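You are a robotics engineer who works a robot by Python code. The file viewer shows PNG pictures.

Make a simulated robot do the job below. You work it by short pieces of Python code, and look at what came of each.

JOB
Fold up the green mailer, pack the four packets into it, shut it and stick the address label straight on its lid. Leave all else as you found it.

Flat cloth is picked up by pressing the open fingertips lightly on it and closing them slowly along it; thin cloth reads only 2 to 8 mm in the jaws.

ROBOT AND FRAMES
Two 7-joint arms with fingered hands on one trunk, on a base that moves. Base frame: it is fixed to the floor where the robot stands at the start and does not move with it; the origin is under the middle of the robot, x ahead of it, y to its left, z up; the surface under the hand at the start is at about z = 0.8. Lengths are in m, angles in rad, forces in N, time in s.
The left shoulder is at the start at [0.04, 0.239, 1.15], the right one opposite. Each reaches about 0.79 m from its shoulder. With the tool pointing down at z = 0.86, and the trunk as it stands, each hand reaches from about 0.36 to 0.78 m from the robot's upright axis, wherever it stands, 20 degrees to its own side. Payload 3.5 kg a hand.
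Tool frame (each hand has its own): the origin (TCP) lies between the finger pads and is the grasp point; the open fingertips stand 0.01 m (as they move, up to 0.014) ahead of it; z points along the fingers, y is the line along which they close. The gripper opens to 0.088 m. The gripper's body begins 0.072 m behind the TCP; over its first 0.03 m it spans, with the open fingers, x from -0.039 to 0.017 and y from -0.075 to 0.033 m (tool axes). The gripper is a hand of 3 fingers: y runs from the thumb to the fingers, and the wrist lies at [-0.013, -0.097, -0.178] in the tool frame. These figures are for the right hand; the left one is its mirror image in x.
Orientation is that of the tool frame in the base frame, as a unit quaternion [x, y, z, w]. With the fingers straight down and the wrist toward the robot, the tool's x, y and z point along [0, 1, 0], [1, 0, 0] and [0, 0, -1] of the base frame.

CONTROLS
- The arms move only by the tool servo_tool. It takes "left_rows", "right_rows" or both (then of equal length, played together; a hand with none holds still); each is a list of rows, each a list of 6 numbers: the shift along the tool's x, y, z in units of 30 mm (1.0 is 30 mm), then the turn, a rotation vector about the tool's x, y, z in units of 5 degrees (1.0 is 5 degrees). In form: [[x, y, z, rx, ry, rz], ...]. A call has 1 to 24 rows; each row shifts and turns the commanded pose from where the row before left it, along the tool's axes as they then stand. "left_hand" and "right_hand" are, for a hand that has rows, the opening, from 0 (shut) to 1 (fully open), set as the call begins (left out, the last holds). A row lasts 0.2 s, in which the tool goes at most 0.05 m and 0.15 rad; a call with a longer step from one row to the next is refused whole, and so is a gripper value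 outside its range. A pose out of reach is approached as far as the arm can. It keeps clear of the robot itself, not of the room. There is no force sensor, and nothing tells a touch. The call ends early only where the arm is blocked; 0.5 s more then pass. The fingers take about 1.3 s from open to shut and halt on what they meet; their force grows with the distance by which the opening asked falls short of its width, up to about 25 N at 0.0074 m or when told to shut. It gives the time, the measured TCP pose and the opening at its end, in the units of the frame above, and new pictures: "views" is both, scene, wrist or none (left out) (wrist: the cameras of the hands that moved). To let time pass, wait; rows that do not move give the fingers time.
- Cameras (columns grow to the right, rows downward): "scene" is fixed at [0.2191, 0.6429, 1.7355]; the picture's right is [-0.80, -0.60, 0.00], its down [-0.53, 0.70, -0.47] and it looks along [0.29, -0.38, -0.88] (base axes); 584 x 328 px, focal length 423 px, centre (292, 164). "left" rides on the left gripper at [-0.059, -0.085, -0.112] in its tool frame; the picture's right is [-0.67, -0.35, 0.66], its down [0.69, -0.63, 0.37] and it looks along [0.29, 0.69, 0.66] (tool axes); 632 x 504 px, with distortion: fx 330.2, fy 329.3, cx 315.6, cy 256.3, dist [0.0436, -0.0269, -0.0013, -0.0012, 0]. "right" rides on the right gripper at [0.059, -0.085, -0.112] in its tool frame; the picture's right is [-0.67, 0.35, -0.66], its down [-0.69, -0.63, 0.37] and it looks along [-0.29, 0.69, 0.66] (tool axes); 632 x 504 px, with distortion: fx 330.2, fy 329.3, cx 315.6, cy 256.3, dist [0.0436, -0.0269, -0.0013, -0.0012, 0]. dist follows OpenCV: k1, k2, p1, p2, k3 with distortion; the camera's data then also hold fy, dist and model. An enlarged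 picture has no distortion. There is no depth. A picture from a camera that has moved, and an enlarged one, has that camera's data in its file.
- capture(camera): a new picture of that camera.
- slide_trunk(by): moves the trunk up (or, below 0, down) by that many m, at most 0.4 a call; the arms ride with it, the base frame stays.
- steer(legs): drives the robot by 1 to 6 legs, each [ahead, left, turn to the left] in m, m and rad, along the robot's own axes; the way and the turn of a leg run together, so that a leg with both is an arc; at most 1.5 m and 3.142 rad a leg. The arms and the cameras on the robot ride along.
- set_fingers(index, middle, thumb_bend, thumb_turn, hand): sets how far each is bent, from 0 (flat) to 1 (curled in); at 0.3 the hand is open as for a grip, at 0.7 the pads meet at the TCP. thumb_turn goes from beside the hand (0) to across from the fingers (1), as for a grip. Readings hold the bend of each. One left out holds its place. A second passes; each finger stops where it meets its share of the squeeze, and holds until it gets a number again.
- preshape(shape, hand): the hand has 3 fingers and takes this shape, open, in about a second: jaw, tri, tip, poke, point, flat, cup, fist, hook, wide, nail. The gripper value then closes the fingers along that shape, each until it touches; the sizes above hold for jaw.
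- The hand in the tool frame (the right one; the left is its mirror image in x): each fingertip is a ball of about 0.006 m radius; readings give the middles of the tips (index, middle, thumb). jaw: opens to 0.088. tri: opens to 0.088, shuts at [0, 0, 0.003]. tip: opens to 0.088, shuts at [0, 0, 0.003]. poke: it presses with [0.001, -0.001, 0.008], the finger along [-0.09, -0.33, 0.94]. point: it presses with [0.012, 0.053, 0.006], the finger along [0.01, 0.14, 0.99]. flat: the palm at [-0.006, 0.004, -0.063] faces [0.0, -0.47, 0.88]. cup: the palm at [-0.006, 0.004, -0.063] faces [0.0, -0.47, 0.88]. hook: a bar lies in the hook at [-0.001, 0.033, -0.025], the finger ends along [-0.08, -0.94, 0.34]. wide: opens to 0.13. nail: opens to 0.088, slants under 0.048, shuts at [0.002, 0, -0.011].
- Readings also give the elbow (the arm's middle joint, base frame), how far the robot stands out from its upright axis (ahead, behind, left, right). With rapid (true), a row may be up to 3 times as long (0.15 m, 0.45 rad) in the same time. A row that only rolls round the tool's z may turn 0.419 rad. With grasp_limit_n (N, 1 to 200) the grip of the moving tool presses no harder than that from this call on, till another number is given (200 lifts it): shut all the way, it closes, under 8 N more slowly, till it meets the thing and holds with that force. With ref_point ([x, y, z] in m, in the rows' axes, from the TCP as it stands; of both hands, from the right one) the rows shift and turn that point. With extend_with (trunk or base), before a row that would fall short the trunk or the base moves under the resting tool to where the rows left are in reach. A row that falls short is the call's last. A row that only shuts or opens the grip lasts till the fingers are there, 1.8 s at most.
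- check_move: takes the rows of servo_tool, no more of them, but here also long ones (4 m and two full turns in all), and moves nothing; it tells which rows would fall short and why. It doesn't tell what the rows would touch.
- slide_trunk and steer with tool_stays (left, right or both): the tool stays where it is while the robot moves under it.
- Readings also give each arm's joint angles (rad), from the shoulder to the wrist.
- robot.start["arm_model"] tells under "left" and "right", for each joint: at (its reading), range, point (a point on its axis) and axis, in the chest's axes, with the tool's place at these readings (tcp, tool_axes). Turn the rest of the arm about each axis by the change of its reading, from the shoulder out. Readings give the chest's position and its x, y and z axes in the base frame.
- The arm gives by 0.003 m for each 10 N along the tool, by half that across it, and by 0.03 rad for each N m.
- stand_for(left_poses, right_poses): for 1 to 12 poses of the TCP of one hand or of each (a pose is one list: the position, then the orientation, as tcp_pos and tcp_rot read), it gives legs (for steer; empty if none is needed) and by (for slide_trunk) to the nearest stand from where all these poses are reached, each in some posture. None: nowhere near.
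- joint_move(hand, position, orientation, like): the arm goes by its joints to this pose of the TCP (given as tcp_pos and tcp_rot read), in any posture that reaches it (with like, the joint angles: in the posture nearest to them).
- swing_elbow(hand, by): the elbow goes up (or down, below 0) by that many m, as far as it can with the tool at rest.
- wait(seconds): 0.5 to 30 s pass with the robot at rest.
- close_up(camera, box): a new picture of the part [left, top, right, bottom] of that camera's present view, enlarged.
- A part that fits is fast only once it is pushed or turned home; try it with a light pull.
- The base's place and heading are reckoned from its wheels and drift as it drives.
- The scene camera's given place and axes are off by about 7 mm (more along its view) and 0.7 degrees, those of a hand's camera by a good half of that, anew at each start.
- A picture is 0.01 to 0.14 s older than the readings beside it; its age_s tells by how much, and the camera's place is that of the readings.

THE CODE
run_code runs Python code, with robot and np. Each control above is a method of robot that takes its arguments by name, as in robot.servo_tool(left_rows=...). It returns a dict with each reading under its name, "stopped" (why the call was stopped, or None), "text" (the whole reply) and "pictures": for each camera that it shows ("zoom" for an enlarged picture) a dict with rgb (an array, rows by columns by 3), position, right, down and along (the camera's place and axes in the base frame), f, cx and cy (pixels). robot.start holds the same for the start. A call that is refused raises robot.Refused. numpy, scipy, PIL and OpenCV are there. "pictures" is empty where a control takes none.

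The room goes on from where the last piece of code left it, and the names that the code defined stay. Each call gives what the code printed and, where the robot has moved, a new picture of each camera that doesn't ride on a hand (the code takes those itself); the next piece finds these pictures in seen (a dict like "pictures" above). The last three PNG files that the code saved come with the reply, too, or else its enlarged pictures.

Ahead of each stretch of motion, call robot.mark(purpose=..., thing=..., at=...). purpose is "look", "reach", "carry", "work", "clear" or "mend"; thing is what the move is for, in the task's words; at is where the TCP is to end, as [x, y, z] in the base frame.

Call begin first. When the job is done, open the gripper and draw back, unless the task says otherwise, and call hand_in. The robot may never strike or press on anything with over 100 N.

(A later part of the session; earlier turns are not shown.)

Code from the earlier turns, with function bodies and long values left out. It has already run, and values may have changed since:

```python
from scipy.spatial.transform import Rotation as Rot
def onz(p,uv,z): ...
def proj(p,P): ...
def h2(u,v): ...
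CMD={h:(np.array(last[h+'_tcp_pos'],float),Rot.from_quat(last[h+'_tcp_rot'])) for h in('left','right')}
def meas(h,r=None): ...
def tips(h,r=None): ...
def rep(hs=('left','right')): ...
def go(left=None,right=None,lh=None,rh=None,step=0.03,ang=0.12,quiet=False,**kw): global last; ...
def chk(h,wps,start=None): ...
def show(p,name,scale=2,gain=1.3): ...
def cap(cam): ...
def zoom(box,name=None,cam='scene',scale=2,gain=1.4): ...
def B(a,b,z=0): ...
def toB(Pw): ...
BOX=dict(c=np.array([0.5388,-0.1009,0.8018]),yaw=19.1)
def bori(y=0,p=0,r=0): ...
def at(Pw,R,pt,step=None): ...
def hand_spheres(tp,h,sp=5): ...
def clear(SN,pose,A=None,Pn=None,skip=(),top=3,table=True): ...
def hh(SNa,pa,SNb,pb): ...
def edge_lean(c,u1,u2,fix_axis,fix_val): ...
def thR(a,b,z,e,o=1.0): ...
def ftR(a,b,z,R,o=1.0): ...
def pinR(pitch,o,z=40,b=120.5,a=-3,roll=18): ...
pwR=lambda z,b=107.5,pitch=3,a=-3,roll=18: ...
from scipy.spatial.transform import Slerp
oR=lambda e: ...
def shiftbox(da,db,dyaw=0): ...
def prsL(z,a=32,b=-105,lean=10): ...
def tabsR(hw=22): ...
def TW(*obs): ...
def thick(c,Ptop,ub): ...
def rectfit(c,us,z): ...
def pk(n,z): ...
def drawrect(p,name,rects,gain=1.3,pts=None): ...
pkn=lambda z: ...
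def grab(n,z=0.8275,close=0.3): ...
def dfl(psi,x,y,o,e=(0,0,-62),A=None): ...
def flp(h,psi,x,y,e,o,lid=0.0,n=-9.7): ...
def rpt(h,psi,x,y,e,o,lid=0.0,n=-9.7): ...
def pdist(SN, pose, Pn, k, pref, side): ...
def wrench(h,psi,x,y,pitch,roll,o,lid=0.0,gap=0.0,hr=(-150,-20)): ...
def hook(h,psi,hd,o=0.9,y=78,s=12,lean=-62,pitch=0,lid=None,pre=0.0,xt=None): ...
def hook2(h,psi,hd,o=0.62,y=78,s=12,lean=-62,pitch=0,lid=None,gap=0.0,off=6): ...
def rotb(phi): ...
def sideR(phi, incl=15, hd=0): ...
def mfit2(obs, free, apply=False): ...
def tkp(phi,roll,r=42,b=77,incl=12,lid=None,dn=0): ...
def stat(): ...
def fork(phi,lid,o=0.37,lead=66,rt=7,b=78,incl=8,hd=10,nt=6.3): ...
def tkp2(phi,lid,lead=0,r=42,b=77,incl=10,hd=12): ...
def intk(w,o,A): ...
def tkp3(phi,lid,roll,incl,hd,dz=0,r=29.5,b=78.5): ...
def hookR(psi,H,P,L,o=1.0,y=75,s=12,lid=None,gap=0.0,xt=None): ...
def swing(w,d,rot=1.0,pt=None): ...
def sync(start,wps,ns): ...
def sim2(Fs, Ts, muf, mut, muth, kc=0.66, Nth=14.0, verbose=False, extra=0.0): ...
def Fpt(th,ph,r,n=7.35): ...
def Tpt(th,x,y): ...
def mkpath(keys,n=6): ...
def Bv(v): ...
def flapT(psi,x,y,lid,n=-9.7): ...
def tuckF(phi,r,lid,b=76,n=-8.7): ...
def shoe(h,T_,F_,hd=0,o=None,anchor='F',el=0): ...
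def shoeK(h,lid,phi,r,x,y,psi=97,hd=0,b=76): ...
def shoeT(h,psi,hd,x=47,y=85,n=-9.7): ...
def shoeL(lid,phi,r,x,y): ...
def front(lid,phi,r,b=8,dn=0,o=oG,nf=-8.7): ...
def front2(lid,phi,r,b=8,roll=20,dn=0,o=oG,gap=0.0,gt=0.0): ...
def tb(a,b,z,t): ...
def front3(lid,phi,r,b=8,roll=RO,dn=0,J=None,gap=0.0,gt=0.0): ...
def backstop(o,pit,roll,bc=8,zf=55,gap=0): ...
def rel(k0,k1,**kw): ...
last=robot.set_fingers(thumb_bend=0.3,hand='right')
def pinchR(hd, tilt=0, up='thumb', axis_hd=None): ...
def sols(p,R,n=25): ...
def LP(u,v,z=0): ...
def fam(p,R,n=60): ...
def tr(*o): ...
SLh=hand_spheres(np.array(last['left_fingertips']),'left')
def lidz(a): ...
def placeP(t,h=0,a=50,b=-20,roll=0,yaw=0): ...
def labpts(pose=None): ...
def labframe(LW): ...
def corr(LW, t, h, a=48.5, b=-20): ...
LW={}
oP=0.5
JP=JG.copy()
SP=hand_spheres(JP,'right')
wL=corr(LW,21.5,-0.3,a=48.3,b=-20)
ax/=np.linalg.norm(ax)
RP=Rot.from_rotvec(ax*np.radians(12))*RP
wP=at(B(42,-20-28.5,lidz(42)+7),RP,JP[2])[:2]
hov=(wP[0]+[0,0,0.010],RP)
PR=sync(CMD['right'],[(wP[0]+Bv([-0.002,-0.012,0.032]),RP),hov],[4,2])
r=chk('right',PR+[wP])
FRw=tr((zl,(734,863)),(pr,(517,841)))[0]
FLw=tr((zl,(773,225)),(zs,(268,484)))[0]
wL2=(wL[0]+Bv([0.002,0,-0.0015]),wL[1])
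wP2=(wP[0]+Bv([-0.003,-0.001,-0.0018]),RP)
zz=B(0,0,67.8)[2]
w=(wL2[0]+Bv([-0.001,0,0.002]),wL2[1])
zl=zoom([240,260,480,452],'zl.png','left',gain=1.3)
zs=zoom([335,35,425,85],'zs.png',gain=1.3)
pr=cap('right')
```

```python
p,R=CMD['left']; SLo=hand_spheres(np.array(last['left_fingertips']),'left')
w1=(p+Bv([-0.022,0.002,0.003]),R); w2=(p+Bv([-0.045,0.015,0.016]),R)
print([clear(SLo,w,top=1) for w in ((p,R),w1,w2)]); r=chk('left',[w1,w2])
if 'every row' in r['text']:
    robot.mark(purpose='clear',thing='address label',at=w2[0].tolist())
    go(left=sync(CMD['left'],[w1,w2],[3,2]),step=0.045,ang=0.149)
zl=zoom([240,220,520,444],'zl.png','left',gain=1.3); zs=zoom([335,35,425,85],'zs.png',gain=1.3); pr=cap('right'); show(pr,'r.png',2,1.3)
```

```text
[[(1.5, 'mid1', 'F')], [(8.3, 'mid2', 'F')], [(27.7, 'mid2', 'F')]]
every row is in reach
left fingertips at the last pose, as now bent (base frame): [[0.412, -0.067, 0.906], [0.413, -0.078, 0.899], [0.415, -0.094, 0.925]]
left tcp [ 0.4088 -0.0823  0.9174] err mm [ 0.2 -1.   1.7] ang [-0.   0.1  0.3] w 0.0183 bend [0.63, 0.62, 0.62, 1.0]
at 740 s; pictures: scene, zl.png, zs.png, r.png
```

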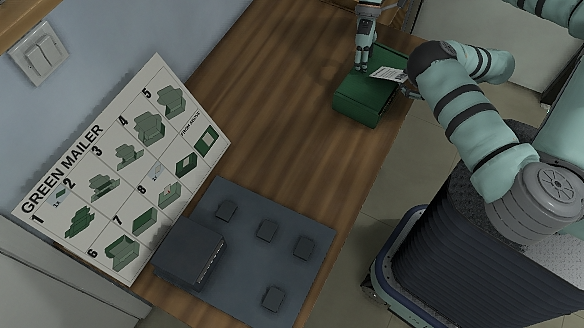

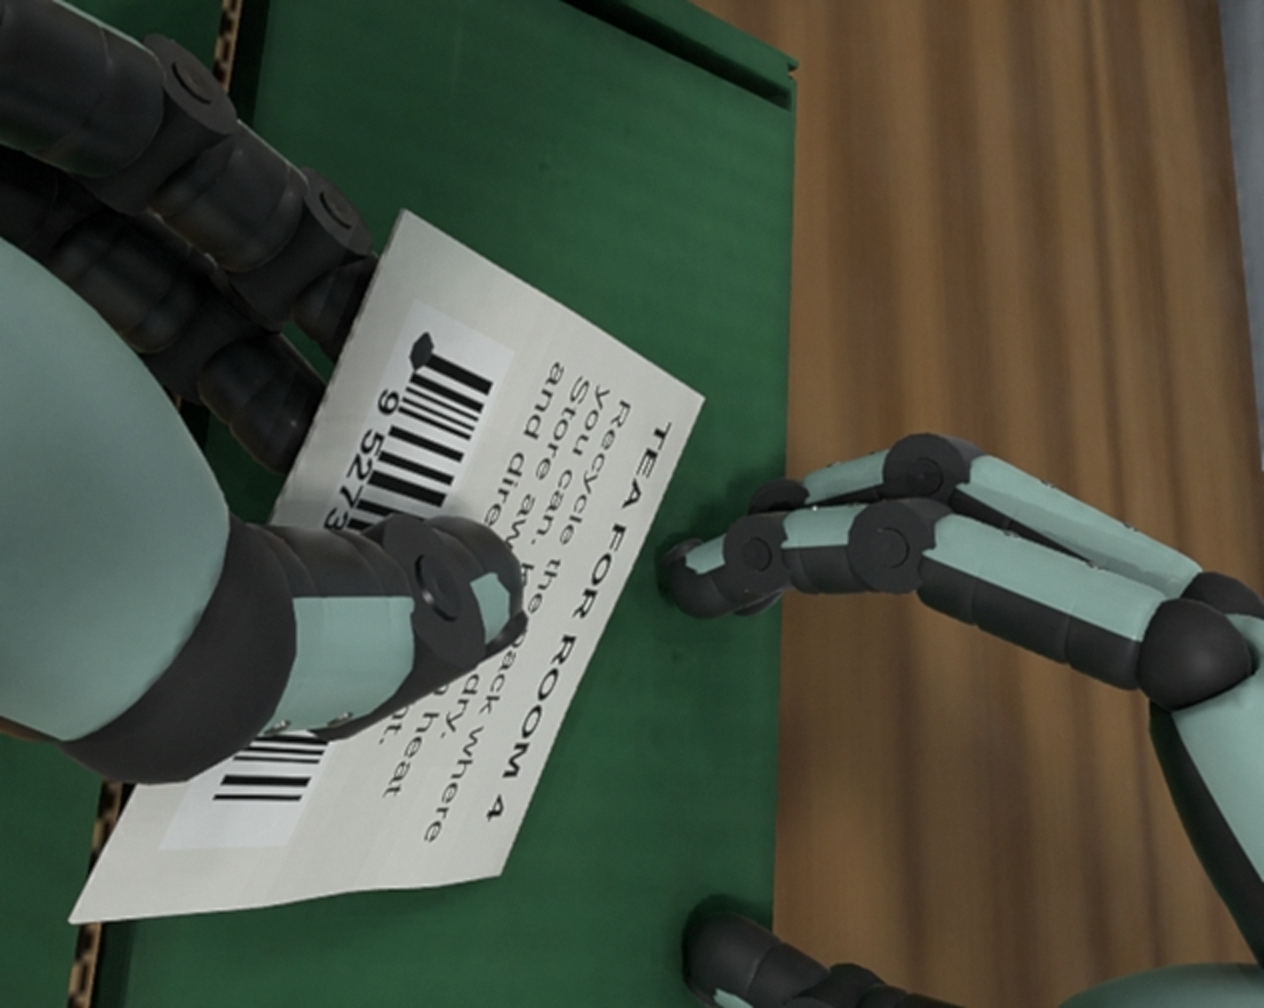

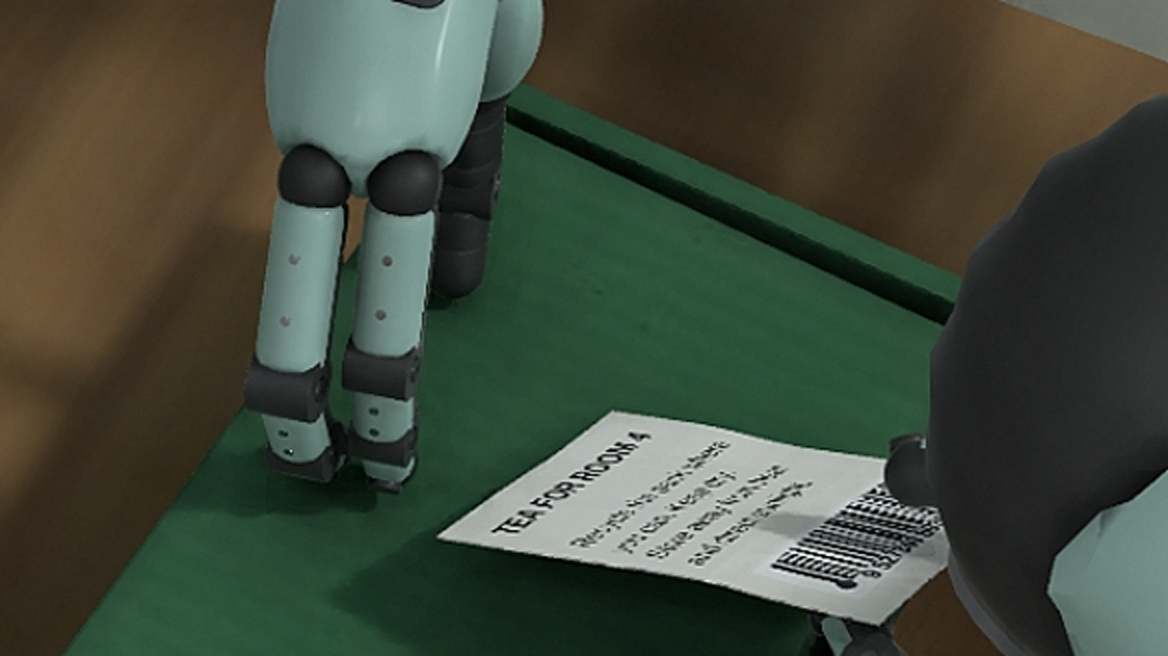

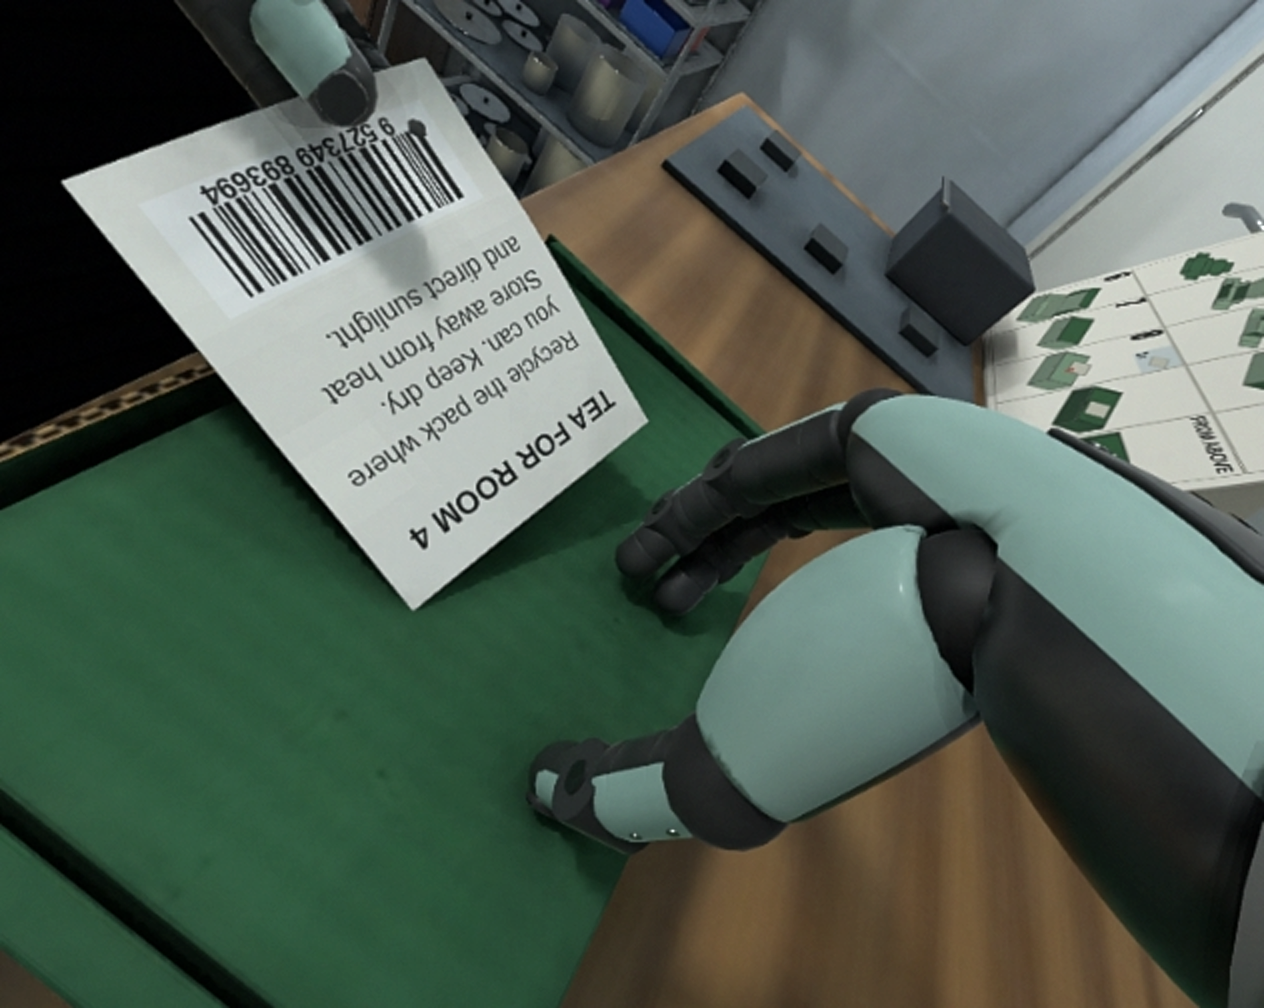

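```python
print(np.array(last['left_fingertips']),toB(tips('left')).round(1)); rep(['right']); print(toB(tips('right')).round(1),np.array(last['right_fingertips']))
z1=zoom([280,250,385,334],'z1.png','left',gain=1.8); z2=zoom([140,10,245,94],'z2.png','right',gain=1.5); z3=zoom([375,65,425,105],'z3.png',gain=1.6)
for z_ in (z1,z2,z3): print((proj(z_,tips('left'))*2+0.5).round(0).tolist())
```

```text
[[-0.0051  0.0137  0.0034]
 [ 0.0102  0.0136  0.0038]
 [ 0.0001 -0.0154  0.0018]] [[-75.1  19.  110.1]
 [-76.9   9.1  98.6]
 [-75.8  -6.5 125.2]]
right tcp [ 0.5255 -0.1014  0.879 ] err mm [ 1.4 -1.   1.3] ang [ 0.2 -0.  -0.2] w 0.0442 bend [0.5, 0.5, 0.5, 1.0]
[[ 27.1   5.1  75.2]
 [ 40.7   6.8  72.9]
 [ 42.3 -51.2  73.9]] [[ 0.0049  0.028   0.004 ]
 [-0.009   0.0277  0.0035]
 [-0.0019 -0.0299  0.0019]]
[[521.0, 531.0], [281.0, 777.0], [698.0, 1191.0]]
[[769.0, 719.0], [457.0, 997.0], [318.0, 340.0]]
[[590.0, 259.0], [612.0, 269.0], [689.0, 88.0]]
at 740 s; pictures: z1.png, z2.png, z3.png
```

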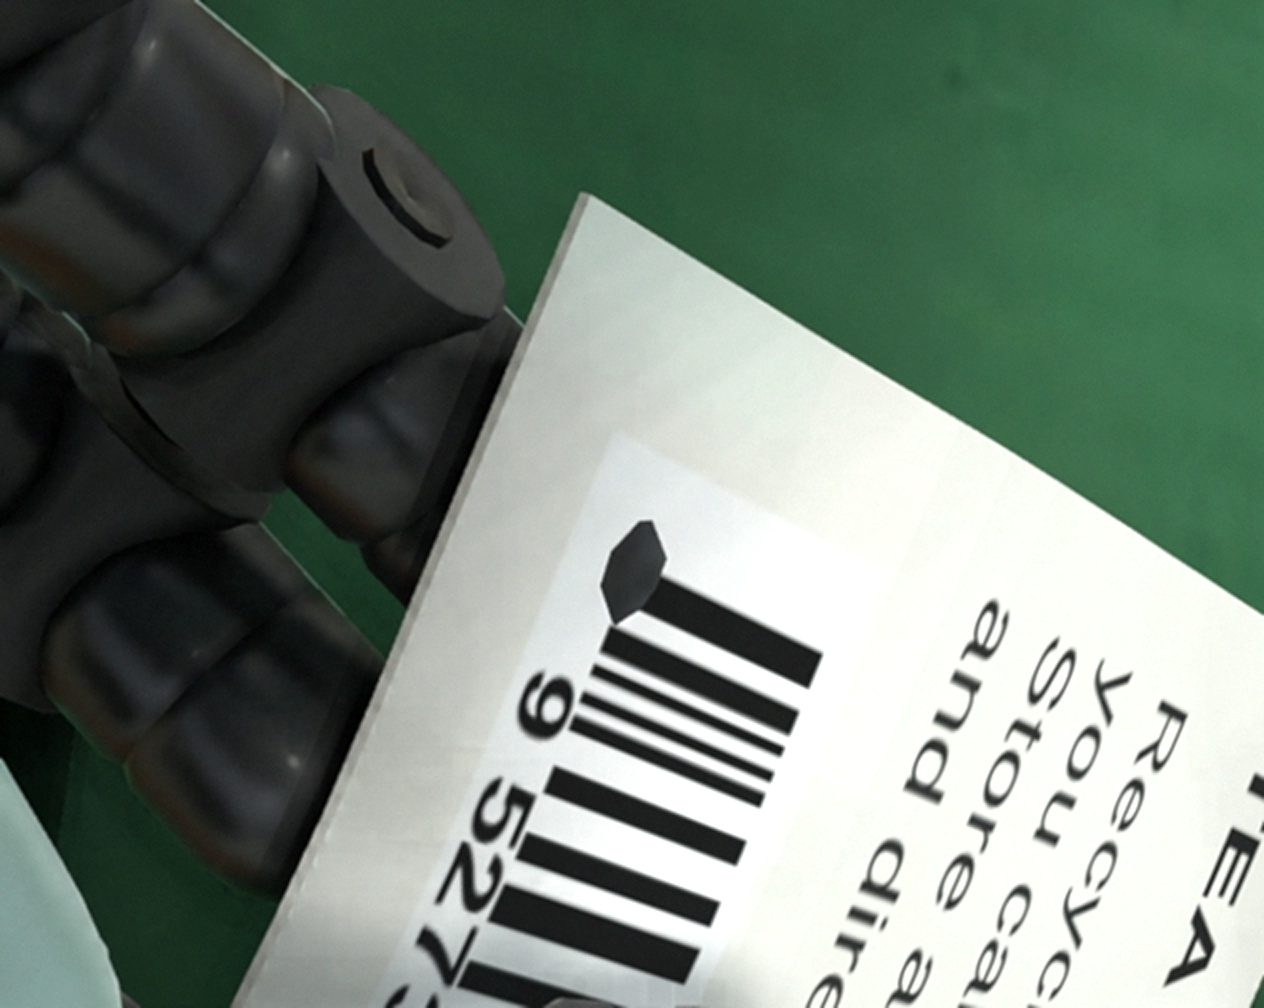

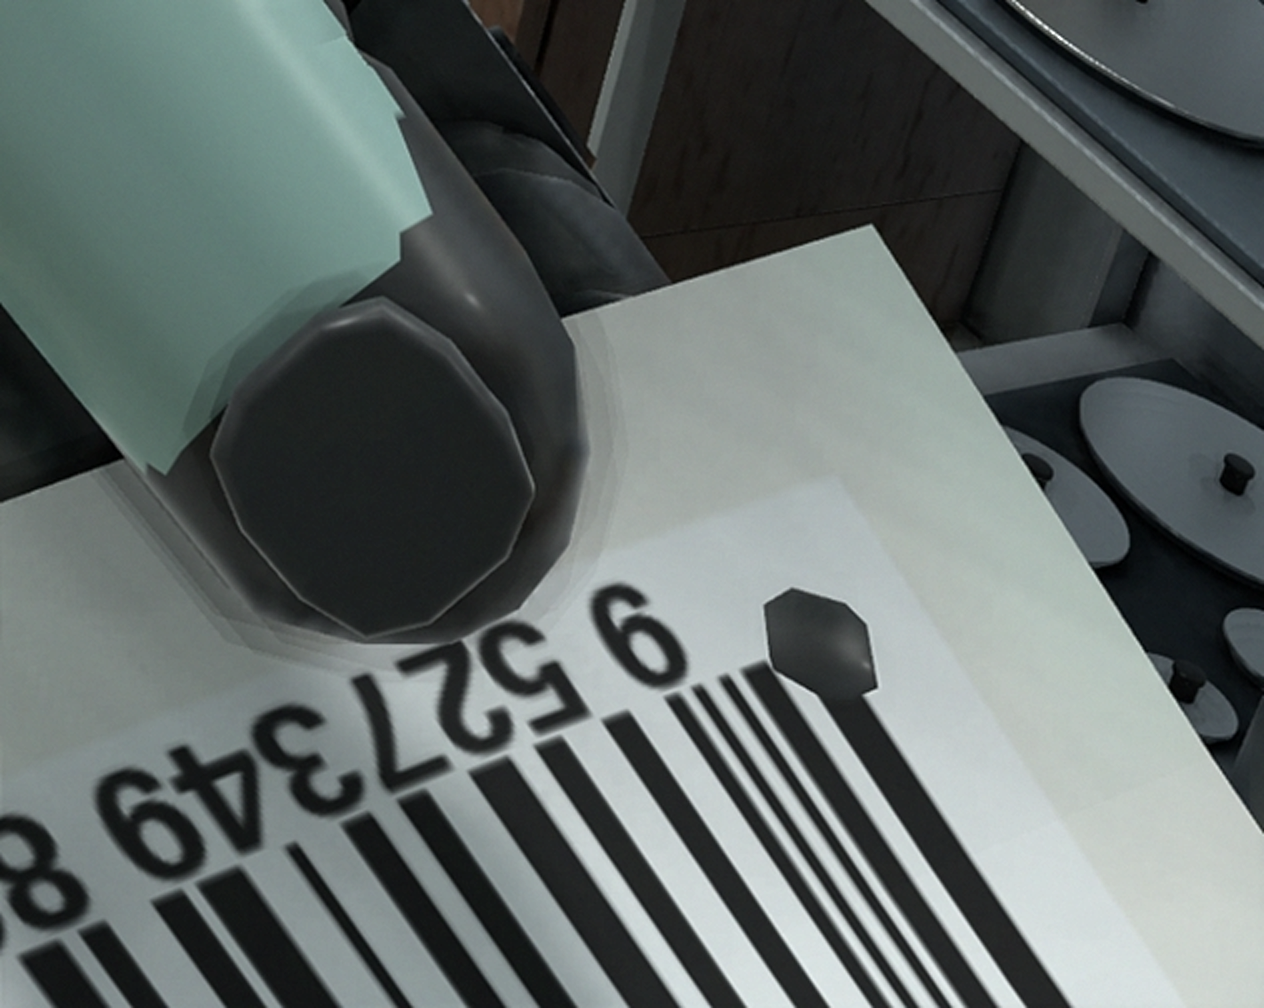

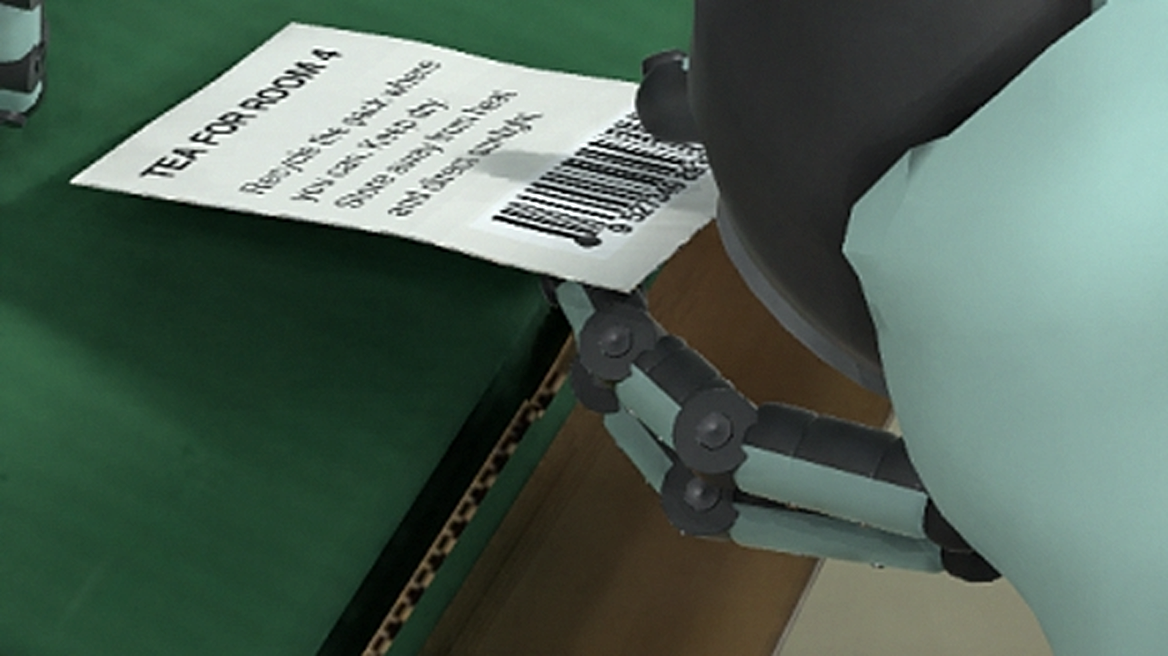

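```python
S_={'FR':((612,411),(414,610),(501,875)),'FL':((437,537),(648,421),(705,398)),'NR':(None,(62,182),(69,921)),'NL':((878,624),(424,58),(403,209))}
LW={}
for k,(s,r,l) in S_.items():
    o=[(pr,r),(zl,l)]+([(zs,s)] if s else []); X,e=tr(*o); LW[k]=X; print(k,toB(X).round(1),e,'| l+r',toB(tr((zl,l),(pr,r))[0]).round(1),'| s+r',toB(tr((zs,s),(pr,r))[0]).round(1) if s else '')
for a,b in (('FR','FL'),('FR','NR'),('FL','NL'),('NL','NR')): print(a,b,round(np.linalg.norm(LW[a]-LW[b])*1000,1))
# specks on the lid seen by all cameras
for s,r,l in (((598,291),(381,774),None),((645,328),(340,714),None)):
    X,e=tr((zs,s),(pr,r)); print('speck',toB(X).round(1),e,'model',lidz(toB(X)[0]).round(1))
zr=zoom([230,240,390,440],'zr.png','right',gain=2.0); zl2=zoom([350,310,450,470],'zl.png','left',gain=2.0)
```

```text
FR [ -3.6 -40.   64.7] [0.4 0.9 0.8] | l+r [ -3.9 -40.5  65.9] | s+r [ -3.8 -39.4  64.1]
FL [ 4.9 30.7 89.9] [0.6 1.3 1.1] | l+r [ 4.5 29.5 91.2] | s+r [ 4.5 31.7 89.3]
NR [-92.8 -40.8  95.9] [0.2 0.2] | l+r [-92.8 -40.8  95.9] | s+r 
NL [-84.2  30.  121.1] [0.6 1.1 1.1] | l+r [-83.9  29.  122. ] | s+r [-84.9  30.9 120.9]
FR FL 75.5
FR NR 94.5
FL NL 94.4
NL NR 75.6
speck [ 13.7 -67.5  64.2] [0.4 0.4] model 66.1
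speck [  0.9 -64.2  63.6] [0.3 0.3] model 65.6
at 740 s; pictures: zr.png, zl.png
```

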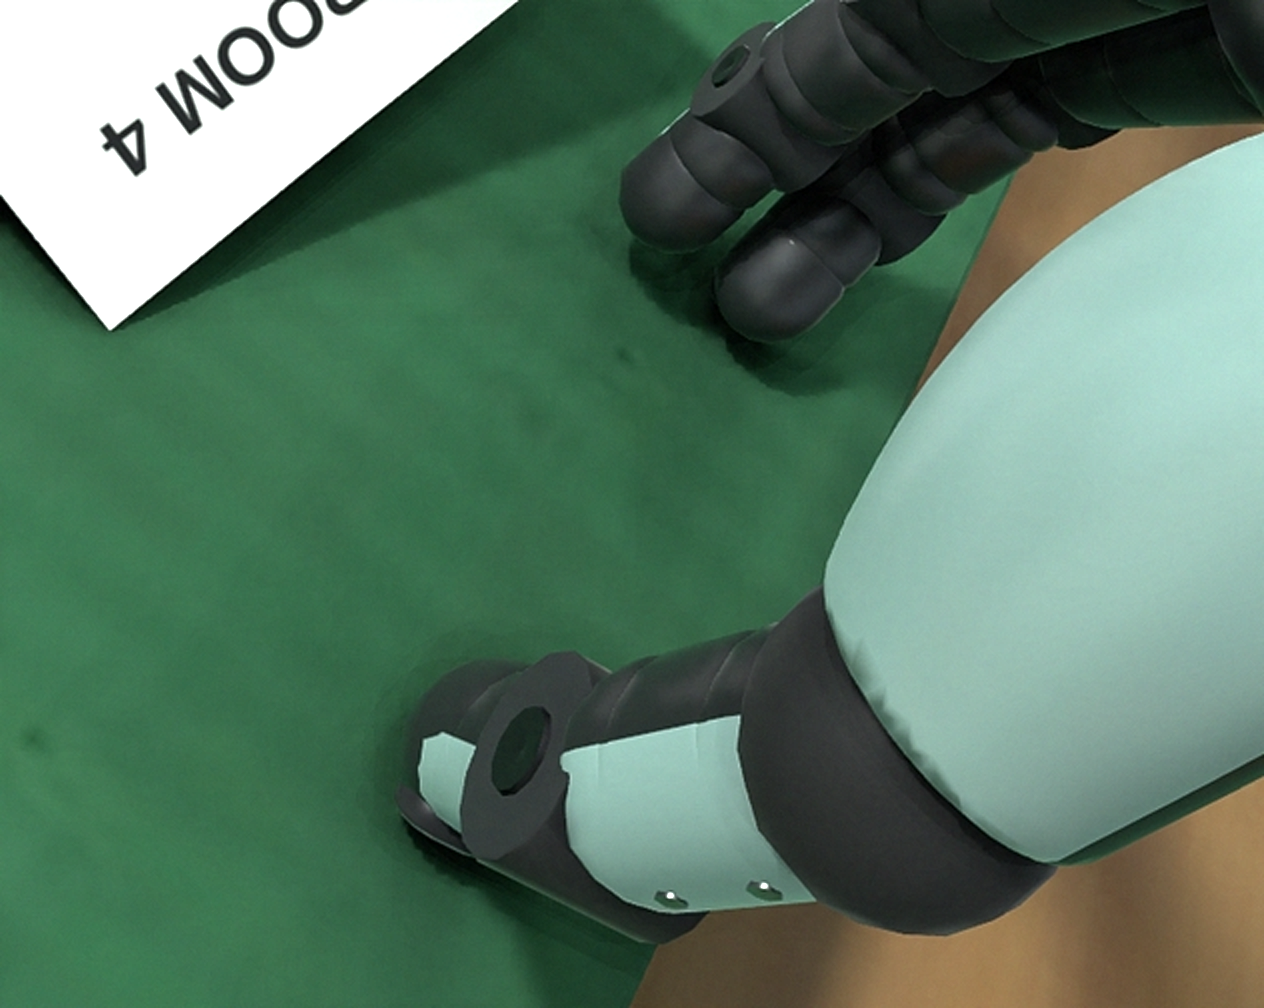

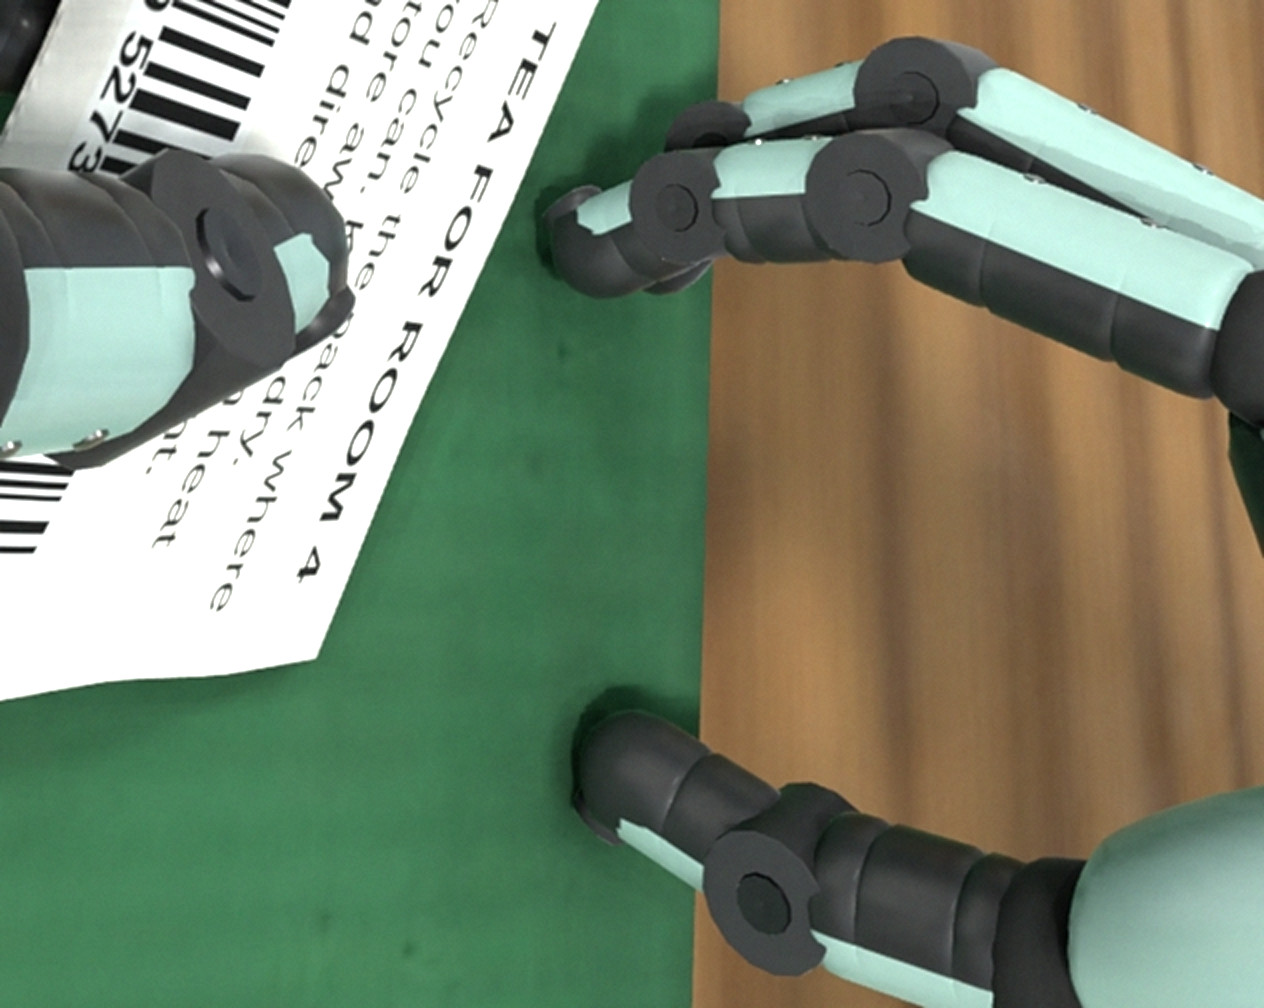

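```python
_lz=lidz
def lidz(a): return _lz(a)-1.7
JL=np.array(last['left_fingertips']); SLo=hand_spheres(JL,'left')
p,R=CMD['left']; em=meas('left')[0]-p
u_=(LW['FR']-LW['NR']+LW['FL']-LW['NL']); u_/=np.linalg.norm(u_)
Rn=Rot.from_rotvec(Bv([0,1,0])*np.radians(2))*Rot.from_rotvec(u_*np.radians(-12))*R
wl2=at(B(-25,2.0,95.5)-np.array([0.0012,-0.001,0.0005]),Rn,JL[0])[:2]
wl1=(p+(wl2[0]-p)*np.array([0.75,0.8,0.25]),Slerp([0,1],Rot.concatenate([R,Rn]))(0.9))
print(clear(SLo,wl1,top=1),clear(SLo,wl2,top=2))
dR=Rn*R.inv()
for w in (wl1,wl2): print({k:toB(w[0]+(w[1]*R.inv()).apply(v-meas('left')[0])+em).round(0).tolist() for k,v in LW.items()})
pr_,Rr_=CMD['right']; up=(pr_+Bv([-0.001,0,0.028]),Rr_)
r=chk('left',[wl1,wl2])
if 'every row' in r['text']:
    robot.mark(purpose='mend',thing='address label',at=wl2[0].tolist())
    go(left=[CMD['left']]+sync(CMD['left'],[wl1,wl2],[4,3]),right=sync(CMD['right'],[up],[2]),step=0.045,ang=0.149)
    print(toB(tips('left')).round(1),toB(tips('right')).round(1))
zl=zoom([240,220,520,444],'zl.png','left',gain=1.3); zs=zoom([335,35,425,85],'zs.png',gain=1.3); pr=cap('right'); show(pr,'r.png',2,1.3)
```

```text
[(14.0, 'mid1', 'F')] [(5.6, 'mid1', 'Lid'), (7.3, 'mid1', 'Tk')]
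{'FR': [36.0, -56.0, 68.0], 'FL': [40.0, 18.0, 80.0], 'NR': [-53.0, -57.0, 102.0], 'NL': [-48.0, 18.0, 114.0]}
{'FR': [48.0, -60.0, 61.0], 'FL': [52.0, 15.0, 71.0], 'NR': [-40.0, -60.0, 95.0], 'NL': [-36.0, 14.0, 106.0]}
every row is in reach
left fingertips at the last pose, as now bent (base frame): [[0.463, -0.081, 0.897], [0.463, -0.093, 0.887], [0.467, -0.103, 0.916]]
left tcp [ 0.4612 -0.093   0.9049] err mm [ 1.4  0.5 -0. ] ang [0.2 0.  0.4] w 0.0168 bend [0.62, 0.62, 0.62, 1.0]
right tcp [ 0.5251 -0.1013  0.9061] err mm [ 2.  -0.8  0.4] ang [ 0.3 -0.  -0.1] w 0.044 bend [0.5, 0.5, 0.5, 1.0]
[[-24.4   4.1  94.6]
 [-26.   -8.5  85.7]
 [-23.2 -18.6 114.7]] [[ 26.7   5.2 102.4]
 [ 40.3   7.  100. ]
 [ 39.9 -50.4 101.1]]
at 742 s; pictures: scene, zl.png, zs.png, r.png
```

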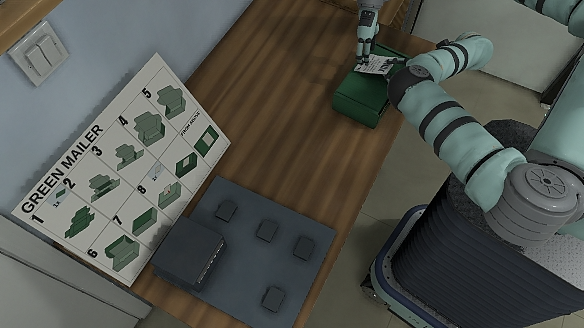

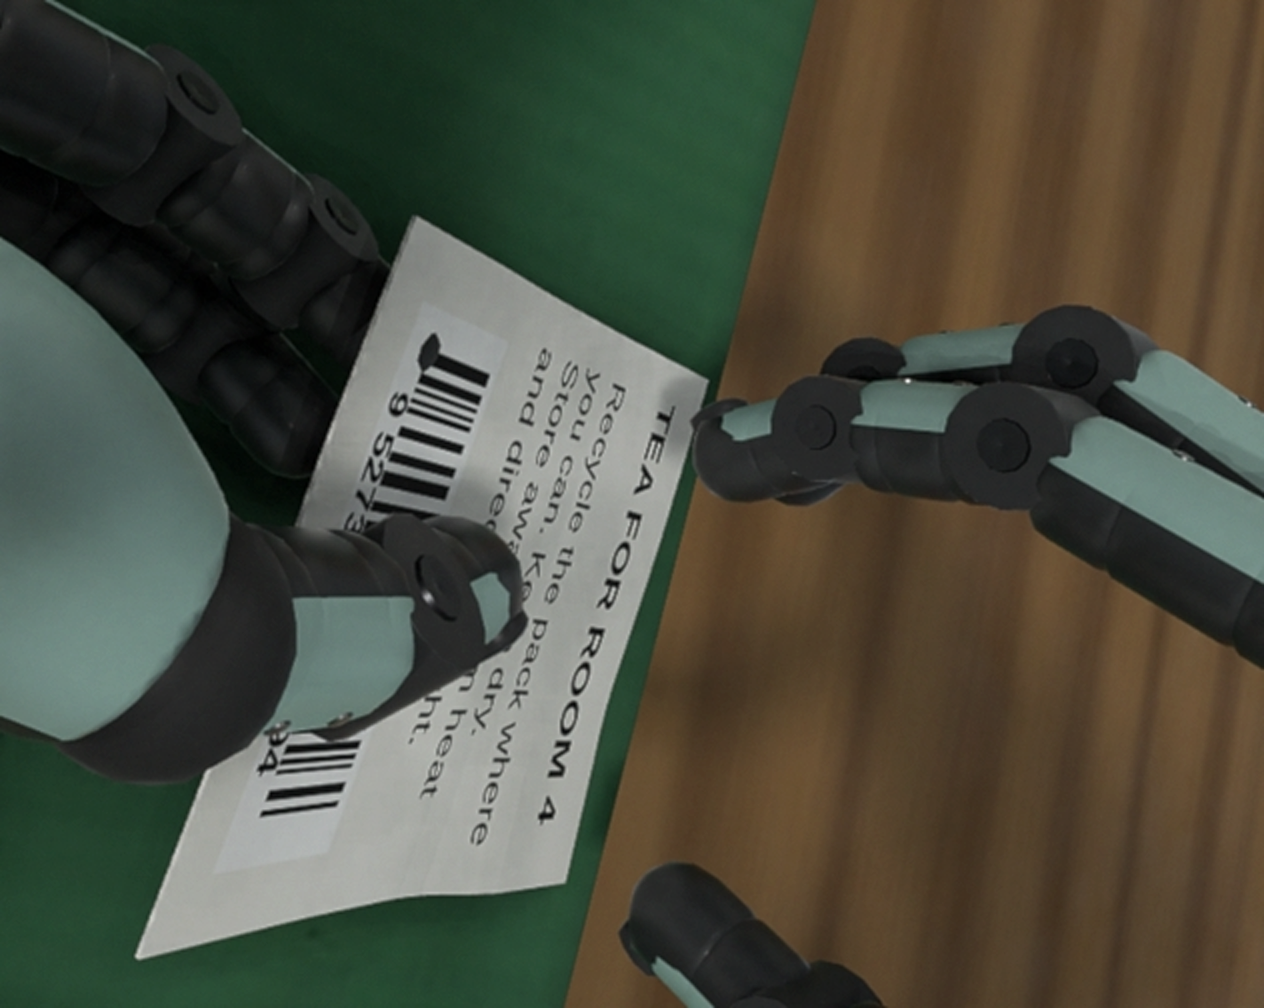

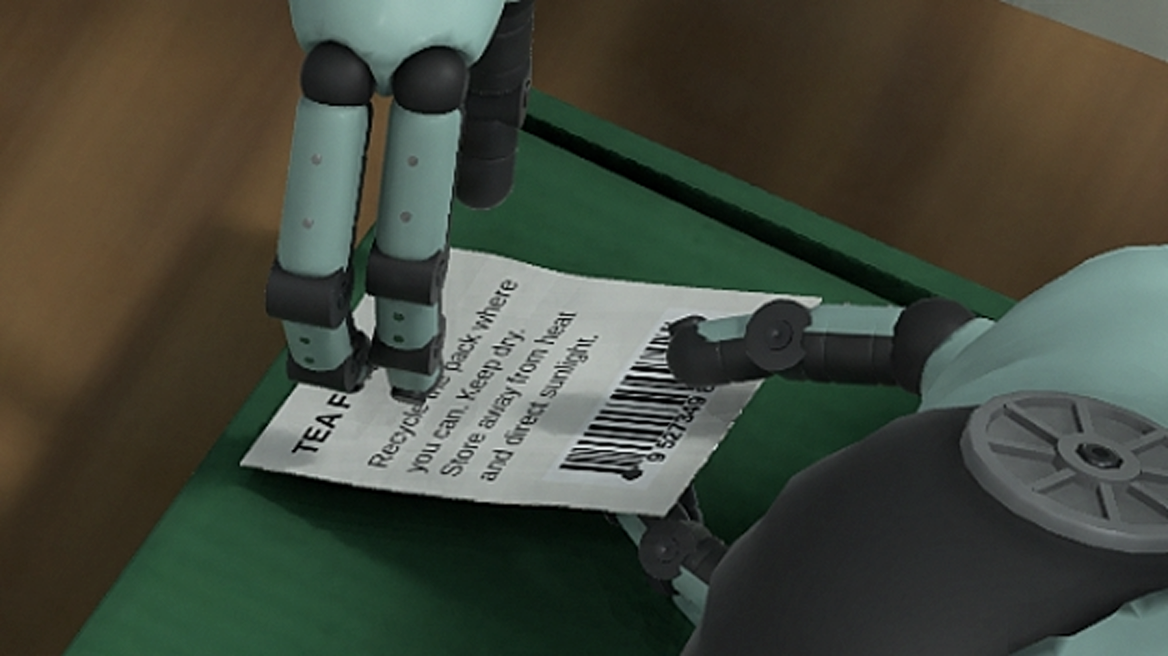

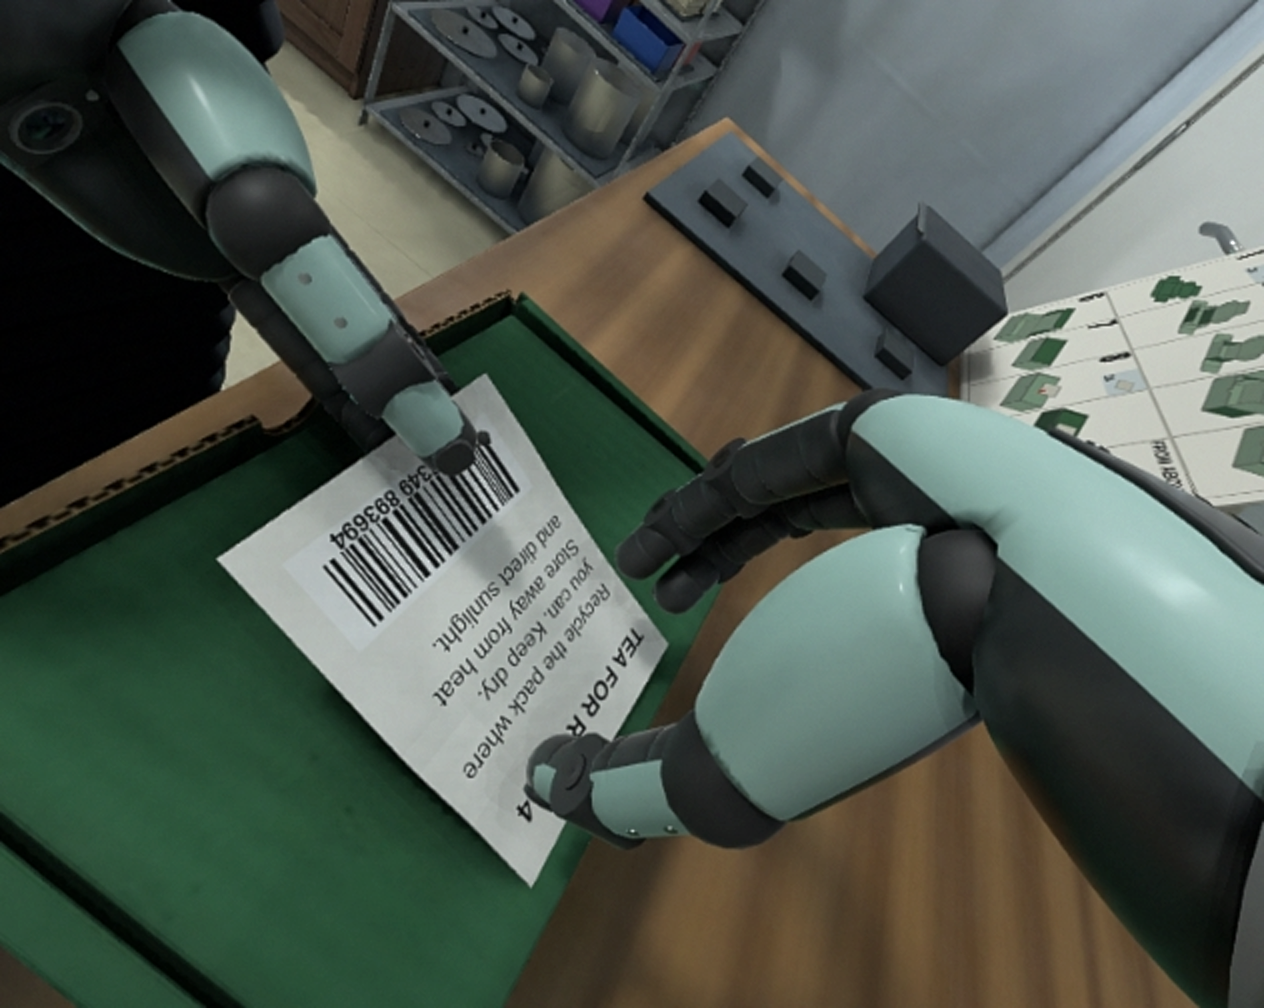

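```python
S_={'FR':(None,(531,887),(566,883)),'FL':((239,464),(669,644),(708,380)),'NR':((822,298),(217,558),(137,959)),'NL':((663,516),(485,373),(415,215))}
LW={}
for k,(s,r,l) in S_.items():
    o=[(pr,r),(zl,l)]+([(zs,s)] if s else []); X,e=tr(*o); LW[k]=X; print(k,toB(X).round(1),e,'| l+r',toB(tr((zl,l),(pr,r))[0]).round(1),'| s+r',toB(tr((zs,s),(pr,r))[0]).round(1) if s else '')
zz=B(0,0,65.6)[2]
for nm,c,us in (('scene',zs,[(375,228),(66,652)]),('left',zl,[(817,2),(567,1000)]),('right',pr,[(720,588),(506,1000)])):
    print('back edge',nm,[toB(onz(c,h2(*u),zz)).round(1) for u in us])
zz=B(0,0,61)[2]
print('lid front edge right',[toB(onz(pr,h2(*u),zz)).round(1) for u in [(513,314),(2,593)]],'lid right edge',[toB(onz(pr,h2(*u),B(0,0,64)[2])).round(1) for u in [(2,830),(215,1000)]])
```

```text
FR [ 54.  -56.8  67.6] [0.4 0.4] | l+r [ 54.  -56.8  67.6] | s+r 
FL [53.4 19.5 69.8] [0.8 1.1 0.7] | l+r [52.3 18.3 71.5] | s+r [53.1 20.1 69.2]
NR [-34.2 -60.6  97.8] [0.5 0.7 0.8] | l+r [-34.3 -60.9  98.7] | s+r [-34.4 -60.3  97.2]
NL [-34.5  14.9 105.3] [1.  1.  0.9] | l+r [-34.7  13.9 106.6] | s+r [-35.   15.5 104.8]
back edge scene [array([ 61.9, -56.1,  65.6]), array([60.2, 79.6, 65.6])]
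back edge left [array([62.3, 86.5, 65.6]), array([ 63. , -72.9,  65.6])]
back edge right [array([59.5, 58.3, 65.6]), array([ 61.5, -75.2,  65.6])]
lid front edge right [array([-66.8, 100.8,  61. ]), array([-64.7, -76.7,  61. ])] lid right edge [array([ -27.6, -102.5,   64. ]), array([  17.2, -101.8,   64. ])]
at 742 s; pictures: none, as the robot has not moved
```

```python
BOX['c']=BOX['c']+Bv([-0.0035,-0.0008,0]); BOX['yaw']+=0.6
JP=np.array(last['right_fingertips'])*0.5+JP*0.5
RP=bori(96,0,0); ax=RP.apply(JP[1]-JP[2]); ax/=np.linalg.norm(ax); RP=Rot.from_rotvec(ax*np.radians(6))*RP
wP=at(B(35,-20-28.5,74.0)-np.array([0.0015,-0.0008,0.001]),RP,JP[2])[:2]; print(toB(wP[0]+wP[1].apply(JP)).round(1))
wl3=(CMD['left'][0]+Bv([-0.0035,-0.0005,-0.001]),CMD['left'][1]); print(clear(SLo,wl3,top=2))
robot.mark(purpose='mend',thing='address label',at=wP[0].tolist())
go(left=sync(CMD['left'],[wl3],[2]),right=sync(CMD['right'],[(wP[0]+[0,0,0.008],RP),wP],[2,2]),step=0.045,ang=0.149)
print(toB(tips('left')).round(1),toB(tips('right')).round(1))
zl=zoom([240,220,520,444],'zl.png','left',gain=1.3); zs=zoom([335,35,425,85],'zs.png',gain=1.3); pr=cap('right'); show(pr,'r.png',2,1.3)
```

```text
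[[ 22.6   8.6  73.1]
 [ 36.4   9.8  72. ]
 [ 33.6 -47.6  73. ]]
[(4.6, 'mid1', 'Lid'), (6.3, 'mid1', 'Tk')]
left tcp [ 0.4576 -0.0945  0.9053] err mm [ 1.3 -0.2  1.4] ang [0.2 0.  0.4] w 0.018 bend [0.62, 0.62, 0.62, 1.0]
right tcp [ 0.5171 -0.0991  0.8787] err mm [0.9 0.3 1. ] ang [ 0.3  0.2 -0. ] w 0.0442 bend [0.5, 0.49, 0.5, 1.0]
[[-25.3   3.7  94.4]
 [-26.3  -8.7  86.1]
 [-23.6 -18.8 115.1]] [[ 23.6   8.9  74.1]
 [ 37.2  12.   73.7]
 [ 34.4 -47.3  74.1]]
at 743 s; pictures: scene, zl.png, zs.png, r.png
```

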